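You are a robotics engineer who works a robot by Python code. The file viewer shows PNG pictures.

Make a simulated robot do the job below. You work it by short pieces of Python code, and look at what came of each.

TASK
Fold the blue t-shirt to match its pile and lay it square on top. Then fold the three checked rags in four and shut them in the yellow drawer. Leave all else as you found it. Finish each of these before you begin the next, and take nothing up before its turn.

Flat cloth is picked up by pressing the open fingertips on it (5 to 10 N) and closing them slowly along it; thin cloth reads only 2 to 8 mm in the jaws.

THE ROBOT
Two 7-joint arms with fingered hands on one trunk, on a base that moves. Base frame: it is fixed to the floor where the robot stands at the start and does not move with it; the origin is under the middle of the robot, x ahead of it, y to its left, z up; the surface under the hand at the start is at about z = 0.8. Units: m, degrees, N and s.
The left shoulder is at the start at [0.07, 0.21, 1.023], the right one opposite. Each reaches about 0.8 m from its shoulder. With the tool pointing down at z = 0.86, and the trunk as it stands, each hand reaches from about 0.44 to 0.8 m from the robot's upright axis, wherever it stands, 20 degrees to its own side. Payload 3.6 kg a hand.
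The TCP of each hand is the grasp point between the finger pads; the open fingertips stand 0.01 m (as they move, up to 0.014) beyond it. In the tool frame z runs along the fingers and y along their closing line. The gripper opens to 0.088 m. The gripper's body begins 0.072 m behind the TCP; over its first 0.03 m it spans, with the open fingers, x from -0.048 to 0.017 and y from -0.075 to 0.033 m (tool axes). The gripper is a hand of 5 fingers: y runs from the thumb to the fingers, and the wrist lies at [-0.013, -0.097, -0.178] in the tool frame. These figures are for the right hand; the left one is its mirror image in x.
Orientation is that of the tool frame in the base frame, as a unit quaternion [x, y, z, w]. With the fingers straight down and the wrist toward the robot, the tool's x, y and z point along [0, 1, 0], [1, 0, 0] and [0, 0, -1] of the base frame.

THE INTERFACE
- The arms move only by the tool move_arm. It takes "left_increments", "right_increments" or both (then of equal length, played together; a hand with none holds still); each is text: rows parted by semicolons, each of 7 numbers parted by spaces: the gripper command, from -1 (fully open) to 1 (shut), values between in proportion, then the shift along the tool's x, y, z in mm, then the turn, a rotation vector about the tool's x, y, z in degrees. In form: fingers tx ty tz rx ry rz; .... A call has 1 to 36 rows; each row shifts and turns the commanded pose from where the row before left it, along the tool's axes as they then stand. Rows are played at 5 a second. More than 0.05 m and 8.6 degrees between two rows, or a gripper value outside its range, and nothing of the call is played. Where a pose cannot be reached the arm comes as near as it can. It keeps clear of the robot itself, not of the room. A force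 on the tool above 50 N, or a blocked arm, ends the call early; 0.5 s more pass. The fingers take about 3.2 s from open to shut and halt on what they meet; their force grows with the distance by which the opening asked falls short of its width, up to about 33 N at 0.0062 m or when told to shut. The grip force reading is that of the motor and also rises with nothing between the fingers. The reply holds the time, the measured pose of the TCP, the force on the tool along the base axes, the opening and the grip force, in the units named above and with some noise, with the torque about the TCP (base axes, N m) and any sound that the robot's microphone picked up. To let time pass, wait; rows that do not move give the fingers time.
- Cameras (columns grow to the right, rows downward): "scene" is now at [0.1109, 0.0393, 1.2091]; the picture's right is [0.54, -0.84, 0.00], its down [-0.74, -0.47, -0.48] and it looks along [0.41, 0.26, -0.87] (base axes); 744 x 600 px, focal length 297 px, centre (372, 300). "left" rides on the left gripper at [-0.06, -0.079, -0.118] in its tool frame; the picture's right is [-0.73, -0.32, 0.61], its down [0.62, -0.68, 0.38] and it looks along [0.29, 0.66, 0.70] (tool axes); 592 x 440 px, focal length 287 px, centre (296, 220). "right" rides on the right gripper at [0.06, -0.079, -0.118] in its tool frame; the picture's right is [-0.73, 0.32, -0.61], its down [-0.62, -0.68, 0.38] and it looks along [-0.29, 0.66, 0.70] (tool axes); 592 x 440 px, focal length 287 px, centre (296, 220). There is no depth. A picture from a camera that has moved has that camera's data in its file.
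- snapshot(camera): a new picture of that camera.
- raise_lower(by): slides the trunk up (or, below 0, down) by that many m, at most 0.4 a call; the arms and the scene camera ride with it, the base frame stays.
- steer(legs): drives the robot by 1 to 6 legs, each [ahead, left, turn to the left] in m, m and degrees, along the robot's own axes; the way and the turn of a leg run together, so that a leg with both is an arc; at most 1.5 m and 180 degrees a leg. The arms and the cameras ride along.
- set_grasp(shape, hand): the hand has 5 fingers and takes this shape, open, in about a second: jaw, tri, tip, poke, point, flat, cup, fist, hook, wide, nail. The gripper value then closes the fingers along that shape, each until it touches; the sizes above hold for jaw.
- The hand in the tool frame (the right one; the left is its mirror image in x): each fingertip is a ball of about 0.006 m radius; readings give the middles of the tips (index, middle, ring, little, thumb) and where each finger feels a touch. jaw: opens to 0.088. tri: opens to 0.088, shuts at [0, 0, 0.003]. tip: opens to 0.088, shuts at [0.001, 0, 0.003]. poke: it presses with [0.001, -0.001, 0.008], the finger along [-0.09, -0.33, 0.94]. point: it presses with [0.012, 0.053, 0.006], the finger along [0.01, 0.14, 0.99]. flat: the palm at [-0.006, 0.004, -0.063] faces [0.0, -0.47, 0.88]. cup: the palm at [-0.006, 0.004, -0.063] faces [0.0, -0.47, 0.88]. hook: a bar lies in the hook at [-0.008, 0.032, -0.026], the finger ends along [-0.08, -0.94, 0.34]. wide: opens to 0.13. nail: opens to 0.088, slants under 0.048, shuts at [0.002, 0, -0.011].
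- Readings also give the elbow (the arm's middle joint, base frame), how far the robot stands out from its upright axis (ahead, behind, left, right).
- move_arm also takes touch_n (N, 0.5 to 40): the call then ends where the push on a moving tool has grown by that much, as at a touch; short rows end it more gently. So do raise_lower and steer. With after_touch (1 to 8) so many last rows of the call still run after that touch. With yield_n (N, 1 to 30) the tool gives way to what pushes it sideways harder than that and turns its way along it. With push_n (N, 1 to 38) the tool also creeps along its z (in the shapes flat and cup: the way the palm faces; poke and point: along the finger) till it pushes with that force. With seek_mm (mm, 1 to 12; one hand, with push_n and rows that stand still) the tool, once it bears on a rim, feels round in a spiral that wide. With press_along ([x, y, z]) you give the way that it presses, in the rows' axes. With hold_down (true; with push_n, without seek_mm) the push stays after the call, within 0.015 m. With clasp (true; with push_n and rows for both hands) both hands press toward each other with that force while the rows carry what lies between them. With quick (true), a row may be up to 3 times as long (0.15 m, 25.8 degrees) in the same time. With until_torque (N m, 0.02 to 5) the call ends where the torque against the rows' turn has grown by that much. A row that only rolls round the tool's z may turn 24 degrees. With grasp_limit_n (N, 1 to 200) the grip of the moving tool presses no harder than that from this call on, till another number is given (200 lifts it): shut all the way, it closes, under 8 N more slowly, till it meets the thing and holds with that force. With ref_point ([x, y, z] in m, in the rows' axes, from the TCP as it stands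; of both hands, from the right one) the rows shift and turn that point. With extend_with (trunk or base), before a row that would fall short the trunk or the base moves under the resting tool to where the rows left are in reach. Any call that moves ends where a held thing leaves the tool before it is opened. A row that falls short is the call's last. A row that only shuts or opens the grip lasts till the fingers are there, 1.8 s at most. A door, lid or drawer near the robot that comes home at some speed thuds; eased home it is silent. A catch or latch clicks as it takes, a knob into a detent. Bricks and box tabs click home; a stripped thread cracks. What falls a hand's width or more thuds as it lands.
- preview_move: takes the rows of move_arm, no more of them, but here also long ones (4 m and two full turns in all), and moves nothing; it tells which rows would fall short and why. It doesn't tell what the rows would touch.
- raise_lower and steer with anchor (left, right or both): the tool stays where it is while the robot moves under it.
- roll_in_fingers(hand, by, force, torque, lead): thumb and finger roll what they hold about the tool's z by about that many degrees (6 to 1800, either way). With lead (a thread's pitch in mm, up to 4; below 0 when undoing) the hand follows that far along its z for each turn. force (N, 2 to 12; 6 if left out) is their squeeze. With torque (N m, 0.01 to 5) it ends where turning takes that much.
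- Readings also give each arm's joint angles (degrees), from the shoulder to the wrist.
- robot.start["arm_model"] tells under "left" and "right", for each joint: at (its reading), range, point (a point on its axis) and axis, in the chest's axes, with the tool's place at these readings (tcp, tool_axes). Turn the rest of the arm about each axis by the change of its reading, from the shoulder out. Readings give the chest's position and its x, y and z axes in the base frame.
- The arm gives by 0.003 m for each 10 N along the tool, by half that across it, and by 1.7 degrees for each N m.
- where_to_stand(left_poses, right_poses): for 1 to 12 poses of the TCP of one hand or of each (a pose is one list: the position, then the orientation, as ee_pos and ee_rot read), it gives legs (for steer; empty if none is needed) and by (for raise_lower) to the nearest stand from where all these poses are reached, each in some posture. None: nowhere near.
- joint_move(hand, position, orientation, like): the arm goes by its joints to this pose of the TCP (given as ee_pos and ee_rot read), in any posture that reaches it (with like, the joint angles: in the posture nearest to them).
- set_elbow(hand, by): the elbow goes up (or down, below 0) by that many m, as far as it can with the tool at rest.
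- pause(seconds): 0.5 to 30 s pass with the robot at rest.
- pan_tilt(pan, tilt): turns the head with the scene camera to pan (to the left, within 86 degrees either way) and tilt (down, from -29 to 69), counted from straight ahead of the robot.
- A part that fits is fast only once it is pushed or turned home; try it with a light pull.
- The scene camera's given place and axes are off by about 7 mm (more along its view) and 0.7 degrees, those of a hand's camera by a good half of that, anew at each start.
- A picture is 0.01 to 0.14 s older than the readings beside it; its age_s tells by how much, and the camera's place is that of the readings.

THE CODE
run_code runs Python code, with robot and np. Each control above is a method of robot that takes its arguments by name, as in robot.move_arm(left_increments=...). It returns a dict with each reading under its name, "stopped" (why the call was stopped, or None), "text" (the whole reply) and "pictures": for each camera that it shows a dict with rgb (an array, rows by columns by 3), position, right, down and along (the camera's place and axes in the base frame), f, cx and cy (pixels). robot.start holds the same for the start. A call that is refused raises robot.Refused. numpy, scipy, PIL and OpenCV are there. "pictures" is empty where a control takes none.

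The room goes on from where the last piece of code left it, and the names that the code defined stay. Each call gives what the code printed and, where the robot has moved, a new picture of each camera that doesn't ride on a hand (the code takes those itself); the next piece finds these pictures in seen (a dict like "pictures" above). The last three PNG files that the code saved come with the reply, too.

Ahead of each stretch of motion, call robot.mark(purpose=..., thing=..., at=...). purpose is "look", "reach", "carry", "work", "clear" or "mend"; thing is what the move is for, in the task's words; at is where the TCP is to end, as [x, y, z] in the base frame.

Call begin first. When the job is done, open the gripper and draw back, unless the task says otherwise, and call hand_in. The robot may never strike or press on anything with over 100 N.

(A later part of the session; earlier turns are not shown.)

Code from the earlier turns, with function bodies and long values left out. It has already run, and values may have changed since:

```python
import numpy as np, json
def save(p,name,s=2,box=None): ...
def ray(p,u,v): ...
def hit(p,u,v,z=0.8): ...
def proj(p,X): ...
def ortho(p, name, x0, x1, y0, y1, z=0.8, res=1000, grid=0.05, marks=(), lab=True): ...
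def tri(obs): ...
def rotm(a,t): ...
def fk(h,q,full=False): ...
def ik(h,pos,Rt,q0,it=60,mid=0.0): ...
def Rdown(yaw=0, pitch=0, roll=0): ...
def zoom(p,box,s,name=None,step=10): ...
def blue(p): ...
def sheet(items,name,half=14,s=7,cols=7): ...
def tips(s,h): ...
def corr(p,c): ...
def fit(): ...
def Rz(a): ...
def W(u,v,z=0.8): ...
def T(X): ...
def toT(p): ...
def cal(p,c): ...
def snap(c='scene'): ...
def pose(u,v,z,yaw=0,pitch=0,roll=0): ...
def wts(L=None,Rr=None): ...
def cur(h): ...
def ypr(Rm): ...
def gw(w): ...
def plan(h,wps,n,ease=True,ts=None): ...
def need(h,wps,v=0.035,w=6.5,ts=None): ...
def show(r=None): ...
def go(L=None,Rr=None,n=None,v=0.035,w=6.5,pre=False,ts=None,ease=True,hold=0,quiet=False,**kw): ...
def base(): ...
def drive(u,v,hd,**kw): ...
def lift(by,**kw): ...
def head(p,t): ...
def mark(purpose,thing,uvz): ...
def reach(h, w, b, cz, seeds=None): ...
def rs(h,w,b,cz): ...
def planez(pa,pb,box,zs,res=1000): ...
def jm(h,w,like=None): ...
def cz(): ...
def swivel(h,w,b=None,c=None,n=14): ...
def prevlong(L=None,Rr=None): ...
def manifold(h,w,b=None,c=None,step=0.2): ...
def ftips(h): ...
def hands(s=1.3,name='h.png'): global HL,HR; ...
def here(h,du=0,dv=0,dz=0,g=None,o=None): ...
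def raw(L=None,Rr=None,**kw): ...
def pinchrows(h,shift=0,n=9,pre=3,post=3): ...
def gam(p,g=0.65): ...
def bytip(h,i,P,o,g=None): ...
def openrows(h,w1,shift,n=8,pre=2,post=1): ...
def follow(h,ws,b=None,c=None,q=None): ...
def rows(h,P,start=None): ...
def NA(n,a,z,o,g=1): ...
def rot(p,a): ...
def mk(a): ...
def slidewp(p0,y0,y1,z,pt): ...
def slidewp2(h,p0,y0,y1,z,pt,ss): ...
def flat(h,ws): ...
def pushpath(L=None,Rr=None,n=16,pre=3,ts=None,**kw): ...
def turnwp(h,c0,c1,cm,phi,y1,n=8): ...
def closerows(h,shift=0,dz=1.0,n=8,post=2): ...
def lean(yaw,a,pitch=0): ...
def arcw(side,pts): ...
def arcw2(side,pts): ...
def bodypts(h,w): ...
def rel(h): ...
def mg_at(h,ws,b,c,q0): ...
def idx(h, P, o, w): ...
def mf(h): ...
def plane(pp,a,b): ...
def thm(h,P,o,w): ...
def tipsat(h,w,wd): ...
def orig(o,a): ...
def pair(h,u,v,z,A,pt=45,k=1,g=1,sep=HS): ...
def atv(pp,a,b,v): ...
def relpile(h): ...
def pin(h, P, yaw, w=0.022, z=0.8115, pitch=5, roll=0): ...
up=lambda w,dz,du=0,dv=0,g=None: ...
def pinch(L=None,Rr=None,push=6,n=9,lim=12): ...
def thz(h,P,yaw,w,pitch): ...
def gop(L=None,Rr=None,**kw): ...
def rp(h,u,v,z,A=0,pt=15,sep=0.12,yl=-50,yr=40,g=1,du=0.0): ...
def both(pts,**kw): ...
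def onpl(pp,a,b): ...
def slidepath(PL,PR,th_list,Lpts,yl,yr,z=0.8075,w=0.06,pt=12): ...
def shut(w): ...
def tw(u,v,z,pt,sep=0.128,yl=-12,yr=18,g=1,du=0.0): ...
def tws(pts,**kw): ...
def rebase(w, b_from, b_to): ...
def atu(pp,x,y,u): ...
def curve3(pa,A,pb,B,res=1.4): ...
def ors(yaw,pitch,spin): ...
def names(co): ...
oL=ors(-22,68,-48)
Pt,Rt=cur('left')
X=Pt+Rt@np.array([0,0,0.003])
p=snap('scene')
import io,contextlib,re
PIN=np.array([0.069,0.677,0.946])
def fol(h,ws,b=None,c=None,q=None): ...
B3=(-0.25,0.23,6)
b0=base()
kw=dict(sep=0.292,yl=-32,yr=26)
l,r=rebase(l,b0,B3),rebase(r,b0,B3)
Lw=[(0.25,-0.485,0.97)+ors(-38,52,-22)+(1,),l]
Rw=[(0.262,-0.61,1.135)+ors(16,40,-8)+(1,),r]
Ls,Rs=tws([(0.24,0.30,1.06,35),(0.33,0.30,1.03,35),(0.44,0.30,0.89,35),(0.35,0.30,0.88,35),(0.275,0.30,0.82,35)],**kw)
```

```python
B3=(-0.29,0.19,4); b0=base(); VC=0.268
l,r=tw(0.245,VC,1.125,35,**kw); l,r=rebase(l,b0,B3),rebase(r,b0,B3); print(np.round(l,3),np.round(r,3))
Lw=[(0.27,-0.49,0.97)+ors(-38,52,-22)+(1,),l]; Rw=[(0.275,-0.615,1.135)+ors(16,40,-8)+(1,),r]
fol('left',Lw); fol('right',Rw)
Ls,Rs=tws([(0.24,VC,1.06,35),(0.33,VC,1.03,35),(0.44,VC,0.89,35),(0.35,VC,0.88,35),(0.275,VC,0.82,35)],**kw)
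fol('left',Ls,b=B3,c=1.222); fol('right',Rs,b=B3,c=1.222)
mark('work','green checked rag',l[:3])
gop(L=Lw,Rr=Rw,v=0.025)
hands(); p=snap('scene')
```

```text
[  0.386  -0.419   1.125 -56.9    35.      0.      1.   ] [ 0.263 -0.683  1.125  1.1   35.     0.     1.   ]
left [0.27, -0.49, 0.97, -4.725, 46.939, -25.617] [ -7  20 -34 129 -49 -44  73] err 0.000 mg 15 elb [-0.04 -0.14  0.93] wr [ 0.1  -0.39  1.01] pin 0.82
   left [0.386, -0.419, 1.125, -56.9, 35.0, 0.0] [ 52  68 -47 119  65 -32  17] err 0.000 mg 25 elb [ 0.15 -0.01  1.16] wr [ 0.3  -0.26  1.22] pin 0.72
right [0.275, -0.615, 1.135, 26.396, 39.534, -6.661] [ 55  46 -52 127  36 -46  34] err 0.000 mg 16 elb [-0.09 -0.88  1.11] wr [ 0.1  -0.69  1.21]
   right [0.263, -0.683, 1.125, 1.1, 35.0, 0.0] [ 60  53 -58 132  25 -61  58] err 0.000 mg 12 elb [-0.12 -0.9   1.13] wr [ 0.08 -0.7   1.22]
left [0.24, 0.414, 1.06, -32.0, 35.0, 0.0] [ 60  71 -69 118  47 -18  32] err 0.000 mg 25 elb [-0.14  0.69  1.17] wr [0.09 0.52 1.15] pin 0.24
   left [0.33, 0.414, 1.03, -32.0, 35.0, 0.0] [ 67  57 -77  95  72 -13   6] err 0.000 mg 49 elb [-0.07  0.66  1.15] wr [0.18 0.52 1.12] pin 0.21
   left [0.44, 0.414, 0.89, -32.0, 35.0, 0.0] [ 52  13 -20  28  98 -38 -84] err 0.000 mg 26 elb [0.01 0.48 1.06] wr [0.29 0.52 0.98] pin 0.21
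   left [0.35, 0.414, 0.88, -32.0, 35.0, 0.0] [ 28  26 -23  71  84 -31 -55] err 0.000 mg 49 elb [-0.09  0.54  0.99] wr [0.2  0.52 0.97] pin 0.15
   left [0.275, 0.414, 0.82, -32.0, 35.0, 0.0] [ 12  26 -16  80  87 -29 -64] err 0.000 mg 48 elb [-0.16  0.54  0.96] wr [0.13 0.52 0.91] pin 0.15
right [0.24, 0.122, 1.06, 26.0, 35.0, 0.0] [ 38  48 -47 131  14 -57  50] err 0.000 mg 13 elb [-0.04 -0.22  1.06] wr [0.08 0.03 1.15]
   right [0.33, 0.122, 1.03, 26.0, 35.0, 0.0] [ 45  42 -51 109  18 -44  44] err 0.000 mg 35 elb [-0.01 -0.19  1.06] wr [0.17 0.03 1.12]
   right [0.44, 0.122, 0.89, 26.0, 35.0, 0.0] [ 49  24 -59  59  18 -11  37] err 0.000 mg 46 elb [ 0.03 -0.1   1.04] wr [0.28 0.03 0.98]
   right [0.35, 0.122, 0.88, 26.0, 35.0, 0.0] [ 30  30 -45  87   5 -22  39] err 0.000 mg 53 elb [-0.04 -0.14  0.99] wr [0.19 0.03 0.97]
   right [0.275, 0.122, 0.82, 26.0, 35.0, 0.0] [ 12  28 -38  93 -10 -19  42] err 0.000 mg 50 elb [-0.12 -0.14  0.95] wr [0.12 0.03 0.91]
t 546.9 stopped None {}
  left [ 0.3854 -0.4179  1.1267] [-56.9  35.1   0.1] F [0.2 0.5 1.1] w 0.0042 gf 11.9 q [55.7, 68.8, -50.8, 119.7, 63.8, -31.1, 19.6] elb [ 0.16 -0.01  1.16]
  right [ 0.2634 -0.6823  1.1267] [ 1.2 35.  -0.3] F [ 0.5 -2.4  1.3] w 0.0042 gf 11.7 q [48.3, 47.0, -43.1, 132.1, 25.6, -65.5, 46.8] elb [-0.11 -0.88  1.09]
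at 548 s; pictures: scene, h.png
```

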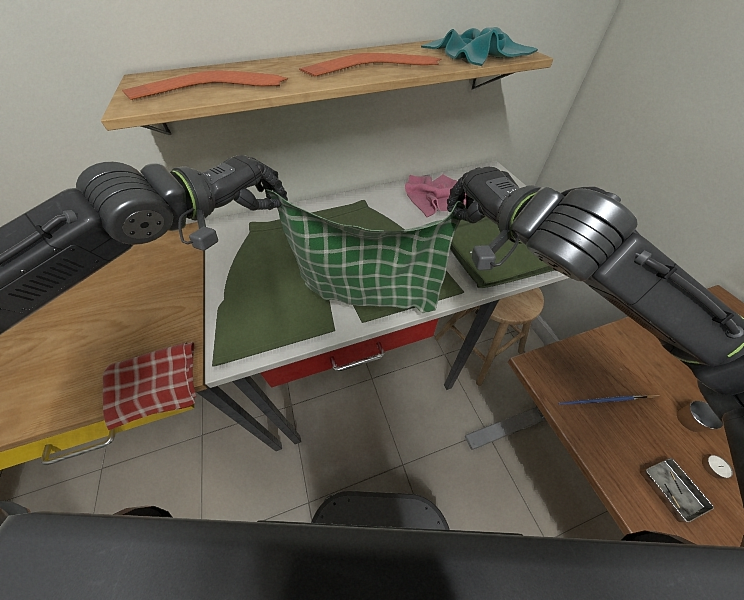

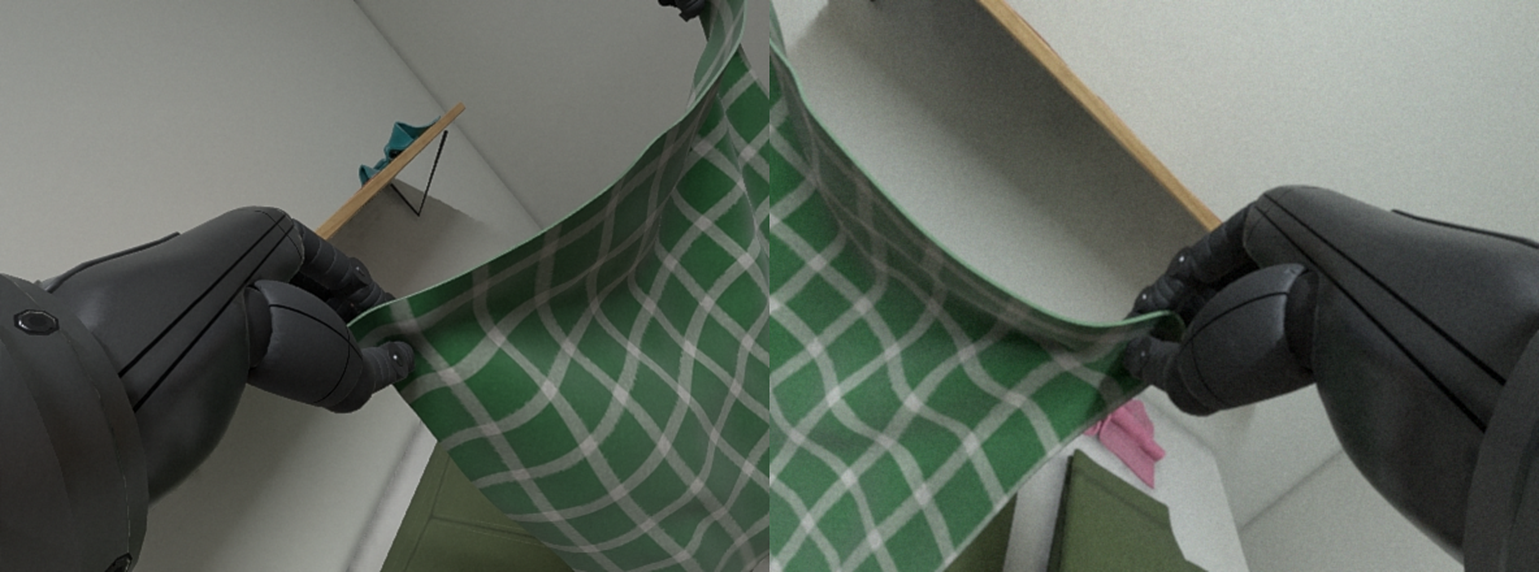

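```python
ortho(p,'o.png',0.2,0.95,-1.2,-0.15,z=0.806,res=1000)
mark('carry','green checked rag',(0.245,VC,1.125))
drive(*B3)
head(0,58)
p=snap('scene'); hands(); zoom(p,(250,110,500,300),5,'a.png'); show()
```

```text
base [-0.297  0.185  4.4  ] None [0.58, 0.27, 0.56, 0.5]
t 553.2 stopped None {}
  left [0.2393 0.4171 1.1267] [-31.1  34.9   0.1] F [0.3 0.7 0.9] w 0.0042 gf 12.3 q [55.9, 68.6, -50.8, 119.6, 63.9, -31.5, 19.4] elb [-0.15  0.69  1.16]
  right [0.2428 0.1261 1.1266] [26.9 35.  -0.4] F [ 1.7 -1.9  1.6] w 0.0042 gf 11.6 q [48.3, 47.0, -43.2, 132.1, 25.5, -65.5, 46.8] elb [-0.01 -0.21  1.09]
at 554 s; pictures: scene, o.png, h.png, a.png
```

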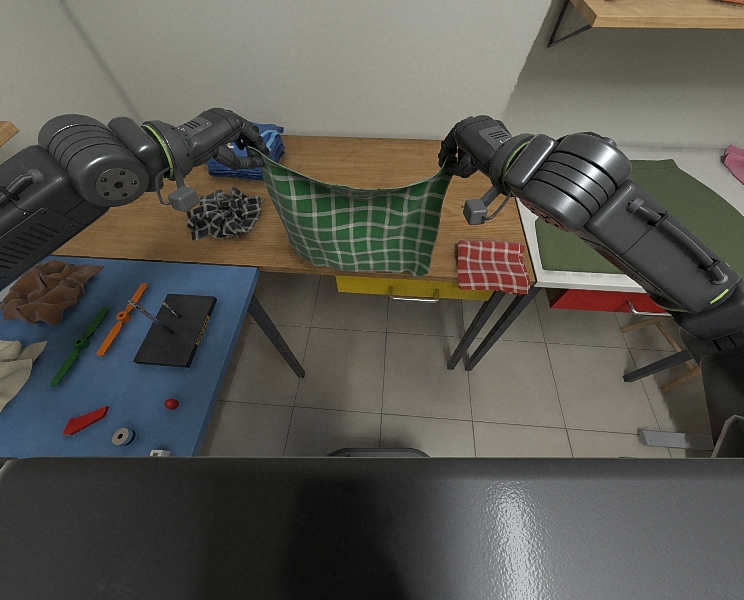

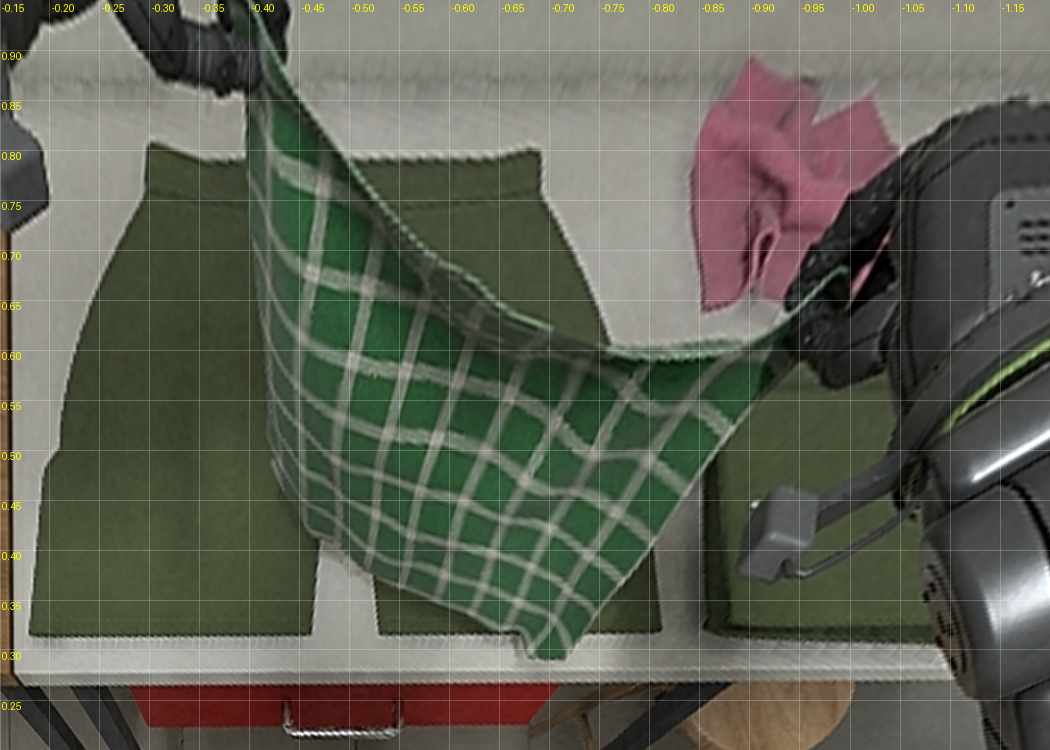

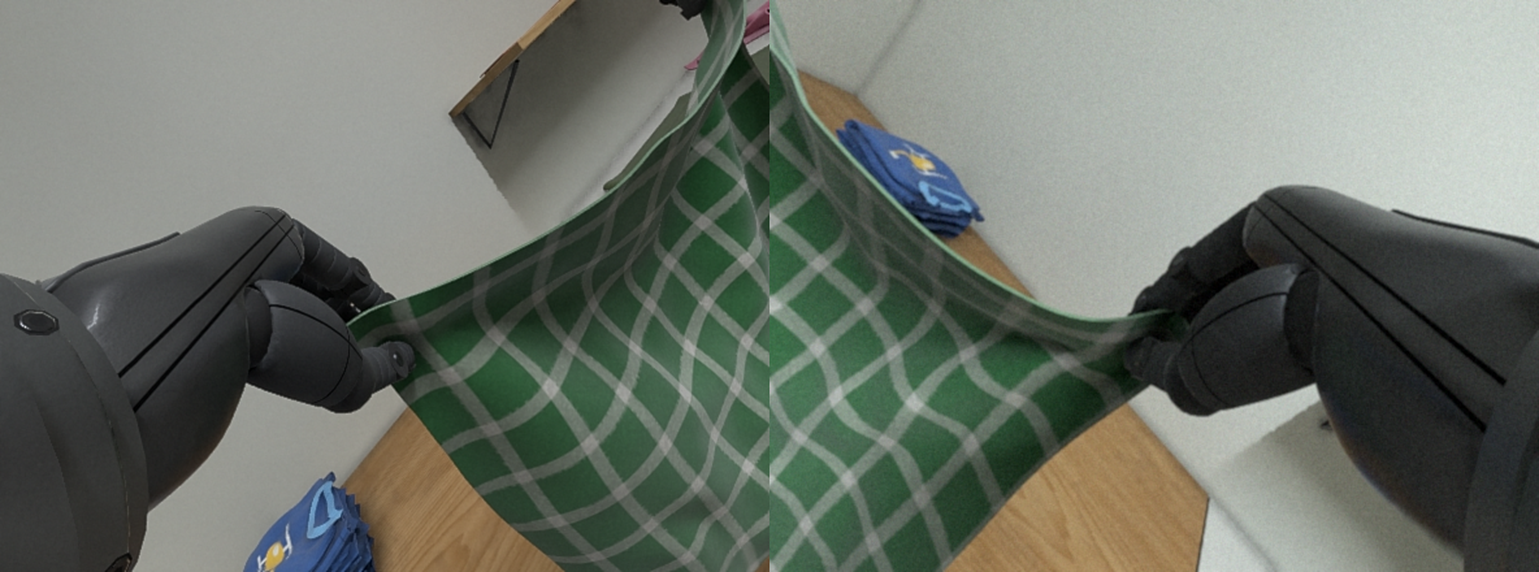

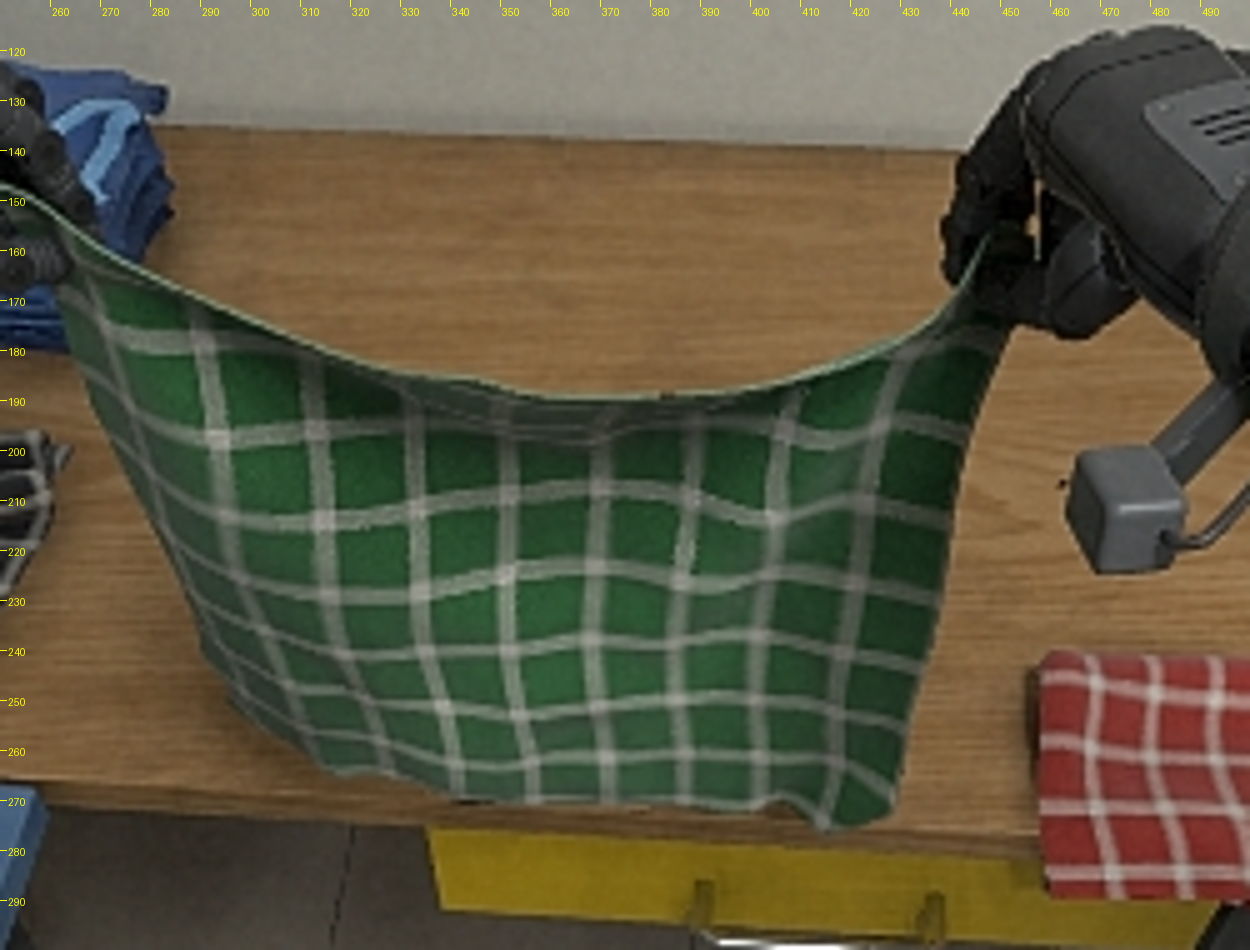

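```python
kw=dict(sep=0.306,yl=-32,yr=28)
mark('work','green checked rag',(0.44,VC,0.90))
f0=(mf('left'),mf('right'))
Ls,Rs=tws([(0.228,VC,1.058,35)],**kw)
gop(L=Ls,Rr=Rs,v=0.015,hold=2)
print(mf('left')-f0[0],mf('right')-f0[1])
p=snap('scene'); hands(); zoom(p,(250,150,500,320),5,'a.png')
```

```text
t 556.4 stopped None {}
  left [0.2274 0.4198 1.058 ] [-32.1  34.9   0. ] F [0.6 0.6 1.3] w 0.0042 gf 11.9 q [45.4, 70.1, -52.5, 119.4, 55.7, -21.4, 20.6] elb [-0.16  0.69  1.15]
  right [0.2281 0.1142 1.0584] [27.9 35.   0.3] F [ 1.9 -1.3  2. ] w 0.0042 gf 12.2 q [34.9, 51.6, -43.5, 133.2, 15.8, -54.4, 49.2] elb [-0.05 -0.23  1.06]
[-0.05 -0.3   0.36] [0.4  0.64 0.19]
at 556 s; pictures: scene, h.png, a.png
```

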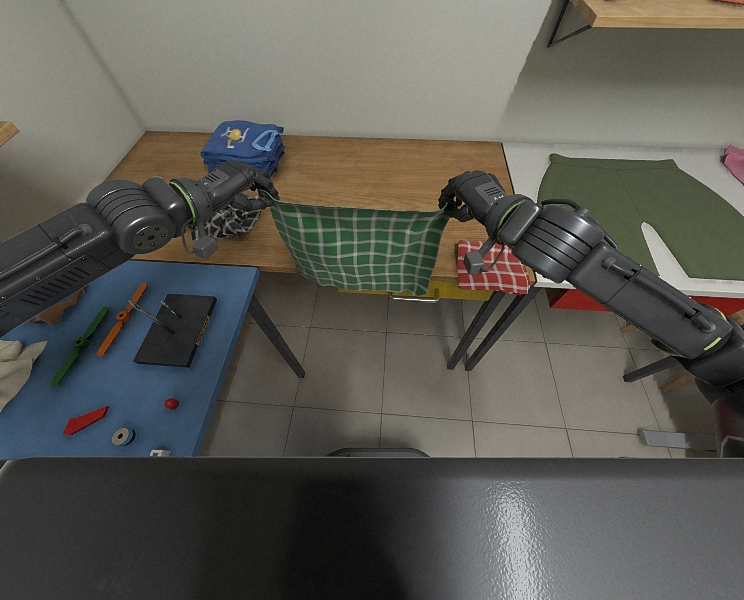

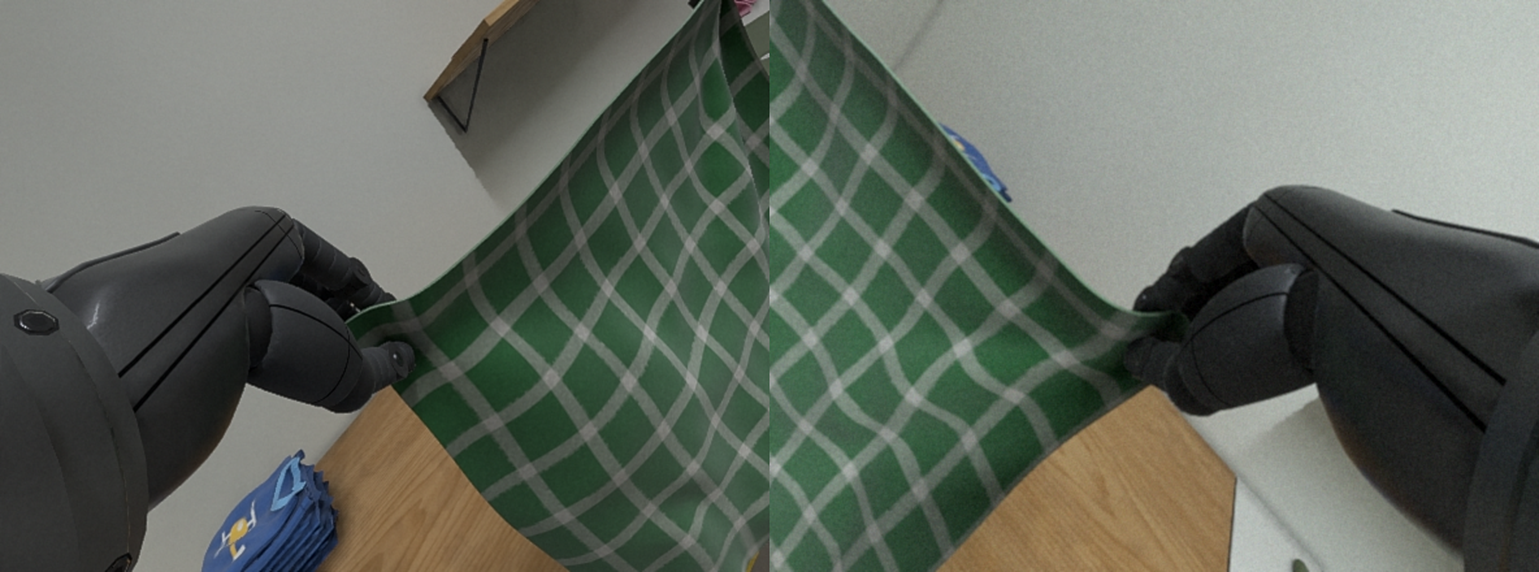

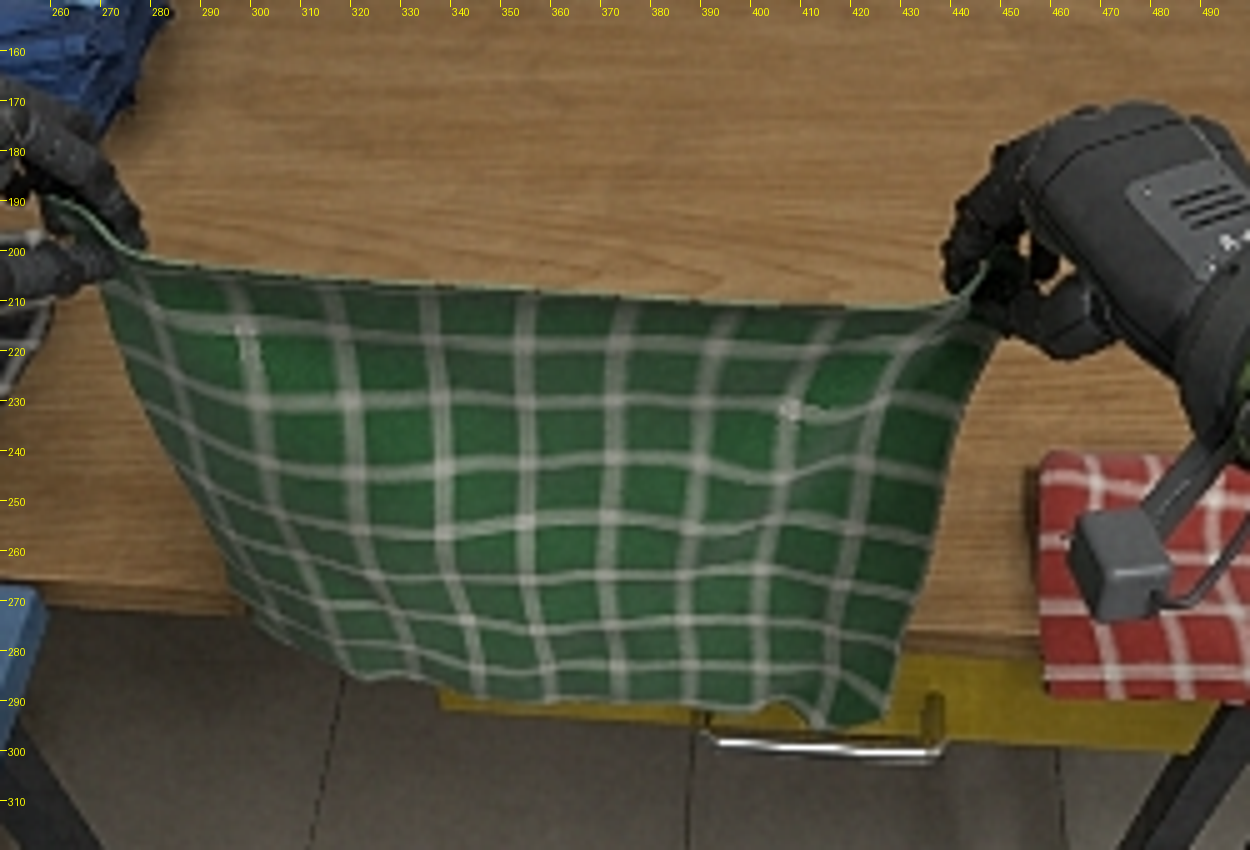

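```python
kw=dict(sep=0.304,yl=-30,yr=28)
Ls,Rs=tws([(0.29,VC,1.057,35),(0.345,VC,1.04,35),(0.398,VC,0.985,35),(0.437,VC,0.895,35)],**kw)
fol('left',Ls)
gop(L=Ls,Rr=Rs,v=0.017)
p=snap('scene'); hands(); ortho(p,'o.png',0.15,0.6,0.0,0.55,z=0.803,res=2000)
```

```text
left [0.29, 0.42, 1.057, -30.0, 35.0, 0.0] [ 52  60 -55 105  63 -24  11] err 0.000 mg 39 elb [-0.12  0.66  1.13] wr [0.14 0.52 1.15] pin 0.22
   left [0.345, 0.42, 1.04, -30.0, 35.0, 0.0] [ 56  50 -58  89  75 -23  -6] err 0.000 mg 54 elb [-0.08  0.63  1.12] wr [0.19 0.52 1.13] pin 0.20
   left [0.398, 0.42, 0.985, -30.0, 35.0, 0.0] [ 52  36 -48  68  90 -25 -36] err 0.000 mg 55 elb [-0.04  0.58  1.08] wr [0.25 0.52 1.08] pin 0.18
   left [0.437, 0.42, 0.895, -30.0, 35.0, 0.0] [ 54  12 -17  27  95 -37 -84] err 0.000 mg 24 elb [0.01 0.47 1.07] wr [0.29 0.52 0.99] pin 0.21
t 561.7 stopped None {}
  left [0.4386 0.4196 0.894 ] [-29.8  35.   -0.2] F [0.5 0.8 1.6] w 0.0042 gf 11.5 q [53.4, 17.5, -37.4, 33.1, 113.2, -30.6, -81.2] elb [0.   0.5  1.06]
  right [0.4385 0.1144 0.8952] [28.1 34.9 -0.2] F [ 2.4 -1.1  1.6] w 0.0042 gf 12.0 q [49.8, 27.0, -59.6, 61.5, 29.8, -9.9, 25.8] elb [ 0.03 -0.11  1.05]
at 562 s; pictures: scene, h.png, o.png
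```

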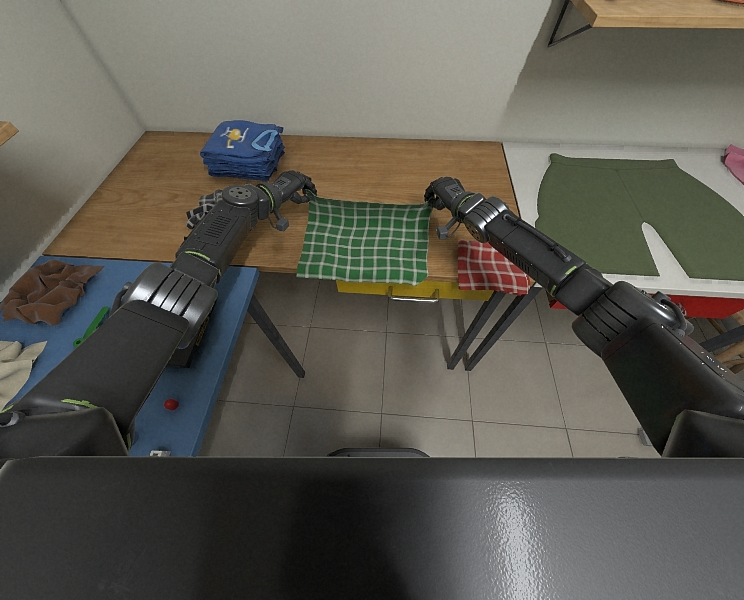

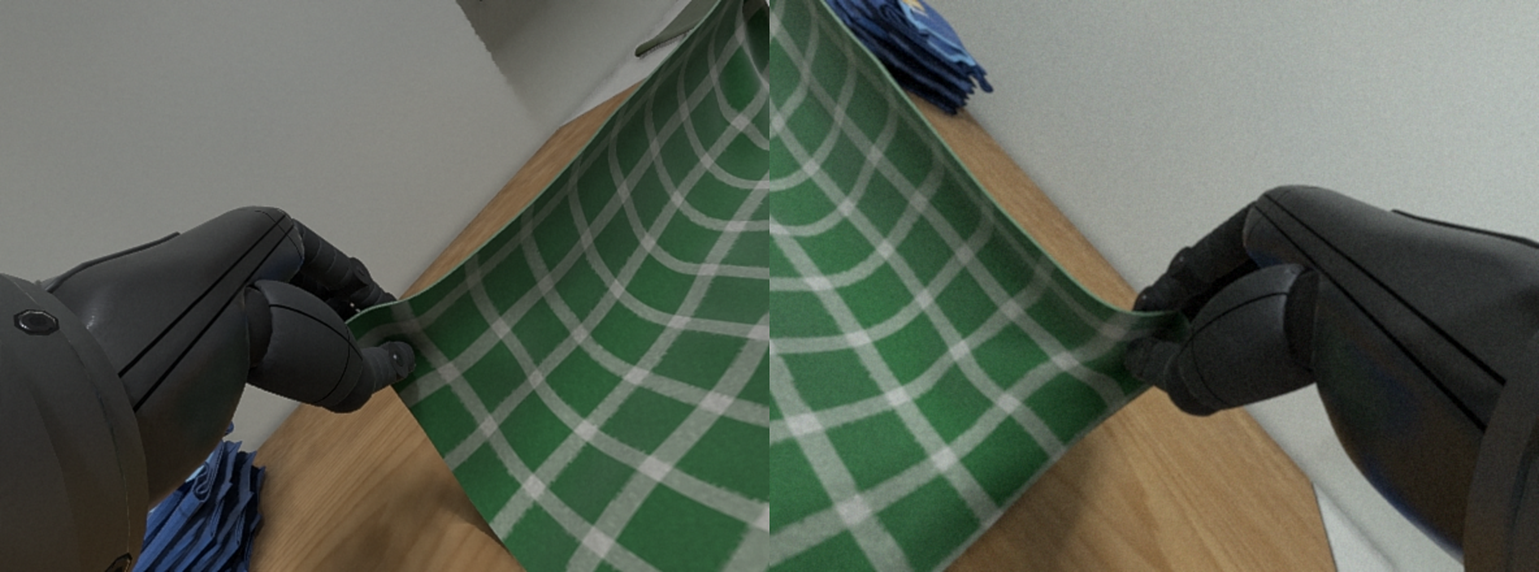

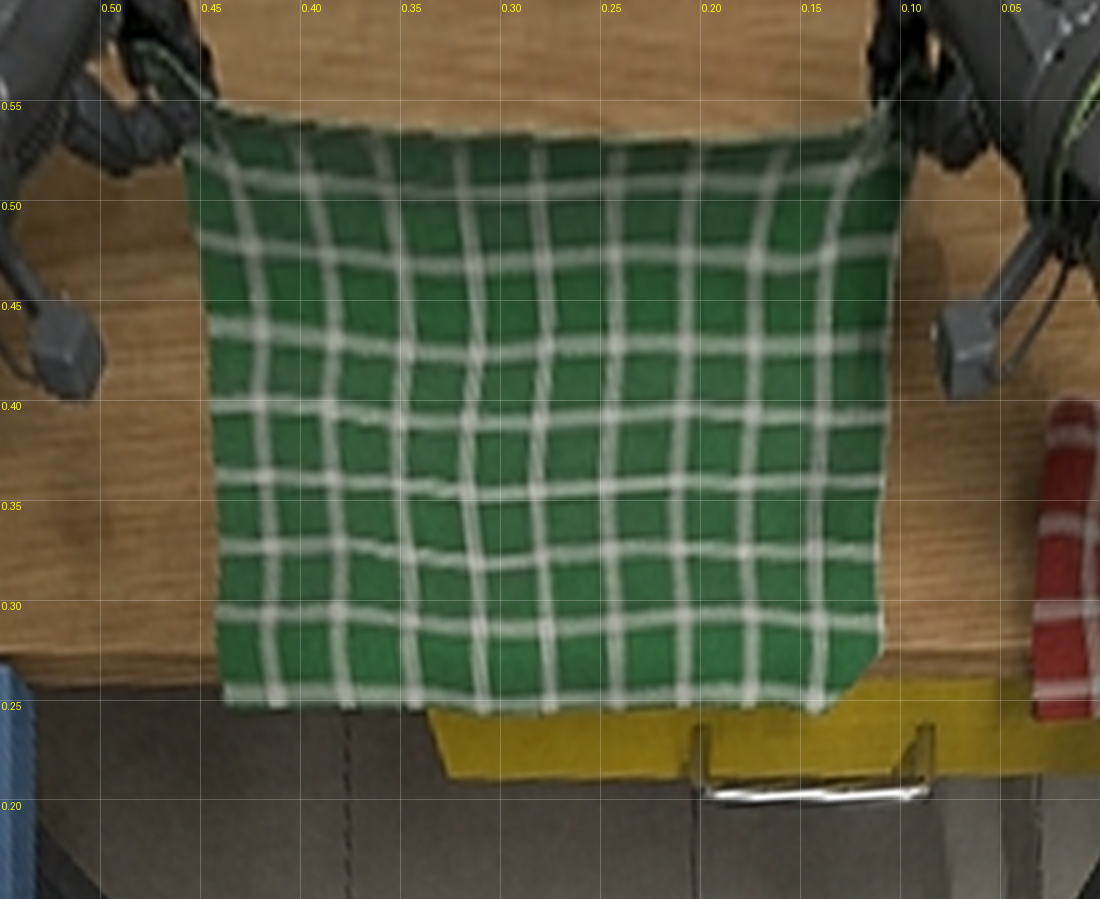

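```python
zoom(gam(p,0.8) if False else p,(395,255,445,300),20,'a.png',step=5)
pp=[snap('scene') for i in range(6)]
avg=dict(pp[0]); avg['rgb']=np.mean([q['rgb'] for q in pp],0).astype(np.uint8)
zoom(avg,(395,255,445,300),20,'a.png',step=5)
```

```text
at 562 s; pictures: a.png
```

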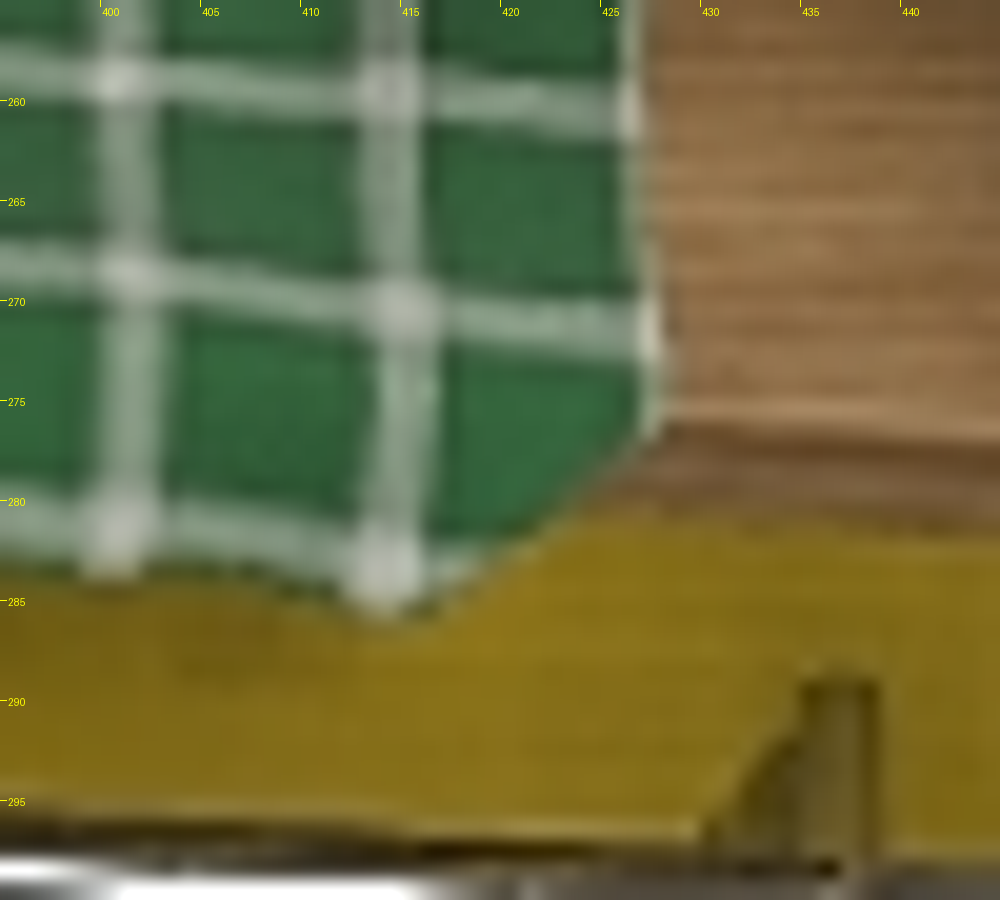

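```python
VC2=0.271
Ls,Rs=tws([(0.43,VC,0.88,35),(0.385,VC2,0.885,36),(0.33,VC2,0.875,37),(0.29,VC2,0.852,38),(0.272,VC2,0.832,40)],**kw)
fol('left',Ls)
gop(L=Ls,Rr=Rs,v=0.015)
p=snap('scene'); hands(); ortho(p,'o.png',0.15,0.6,0.0,0.55,z=0.803,res=2000)
```

```text
left [0.43, 0.42, 0.88, -30.0, 35.0, 0.0] [ 52  12 -15  27  96 -37 -87] err 0.000 mg 24 elb [0.   0.47 1.06] wr [0.28 0.52 0.97] pin 0.21
   left [0.385, 0.423, 0.885, -30.0, 36.0, 0.0] [ 36  19 -17  56  86 -35 -66] err 0.000 mg 41 elb [-0.06  0.51  1.  ] wr [0.23 0.53 0.97] pin 0.16
   left [0.33, 0.423, 0.875, -30.0, 37.0, 0.0] [ 23  24 -16  74  83 -33 -59] err 0.000 mg 46 elb [-0.12  0.53  0.97] wr [0.18 0.53 0.96] pin 0.15
   left [0.29, 0.423, 0.852, -30.0, 38.0, 0.0] [ 14  24 -12  80  85 -32 -63] err 0.000 mg 46 elb [-0.16  0.52  0.96] wr [0.14 0.53 0.93] pin 0.15
   left [0.272, 0.423, 0.832, -30.0, 40.0, 0.0] [ 10  20  -6  79  90 -34 -74] err 0.000 mg 42 elb [-0.17  0.51  0.94] wr [0.11 0.53 0.91] pin 0.15
t 566.0 stopped None {}
  left [0.2713 0.4235 0.8325] [-30.3  39.9   0.2] F [0.2 0.8 1.2] w 0.0042 gf 11.8 q [14.3, 35.0, -28.0, 81.5, 113.9, -17.3, -79.6] elb [-0.17  0.57  0.98]
  right [0.2706 0.1198 0.8315] [28.  40.2  0.1] F [ 1.9 -2.1  1.9] w 0.0042 gf 12.1 q [6.6, 25.1, -29.5, 94.4, -1.1, -11.7, 26.9] elb [-0.14 -0.13  0.94]
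at 566 s; pictures: scene, h.png, o.png
```

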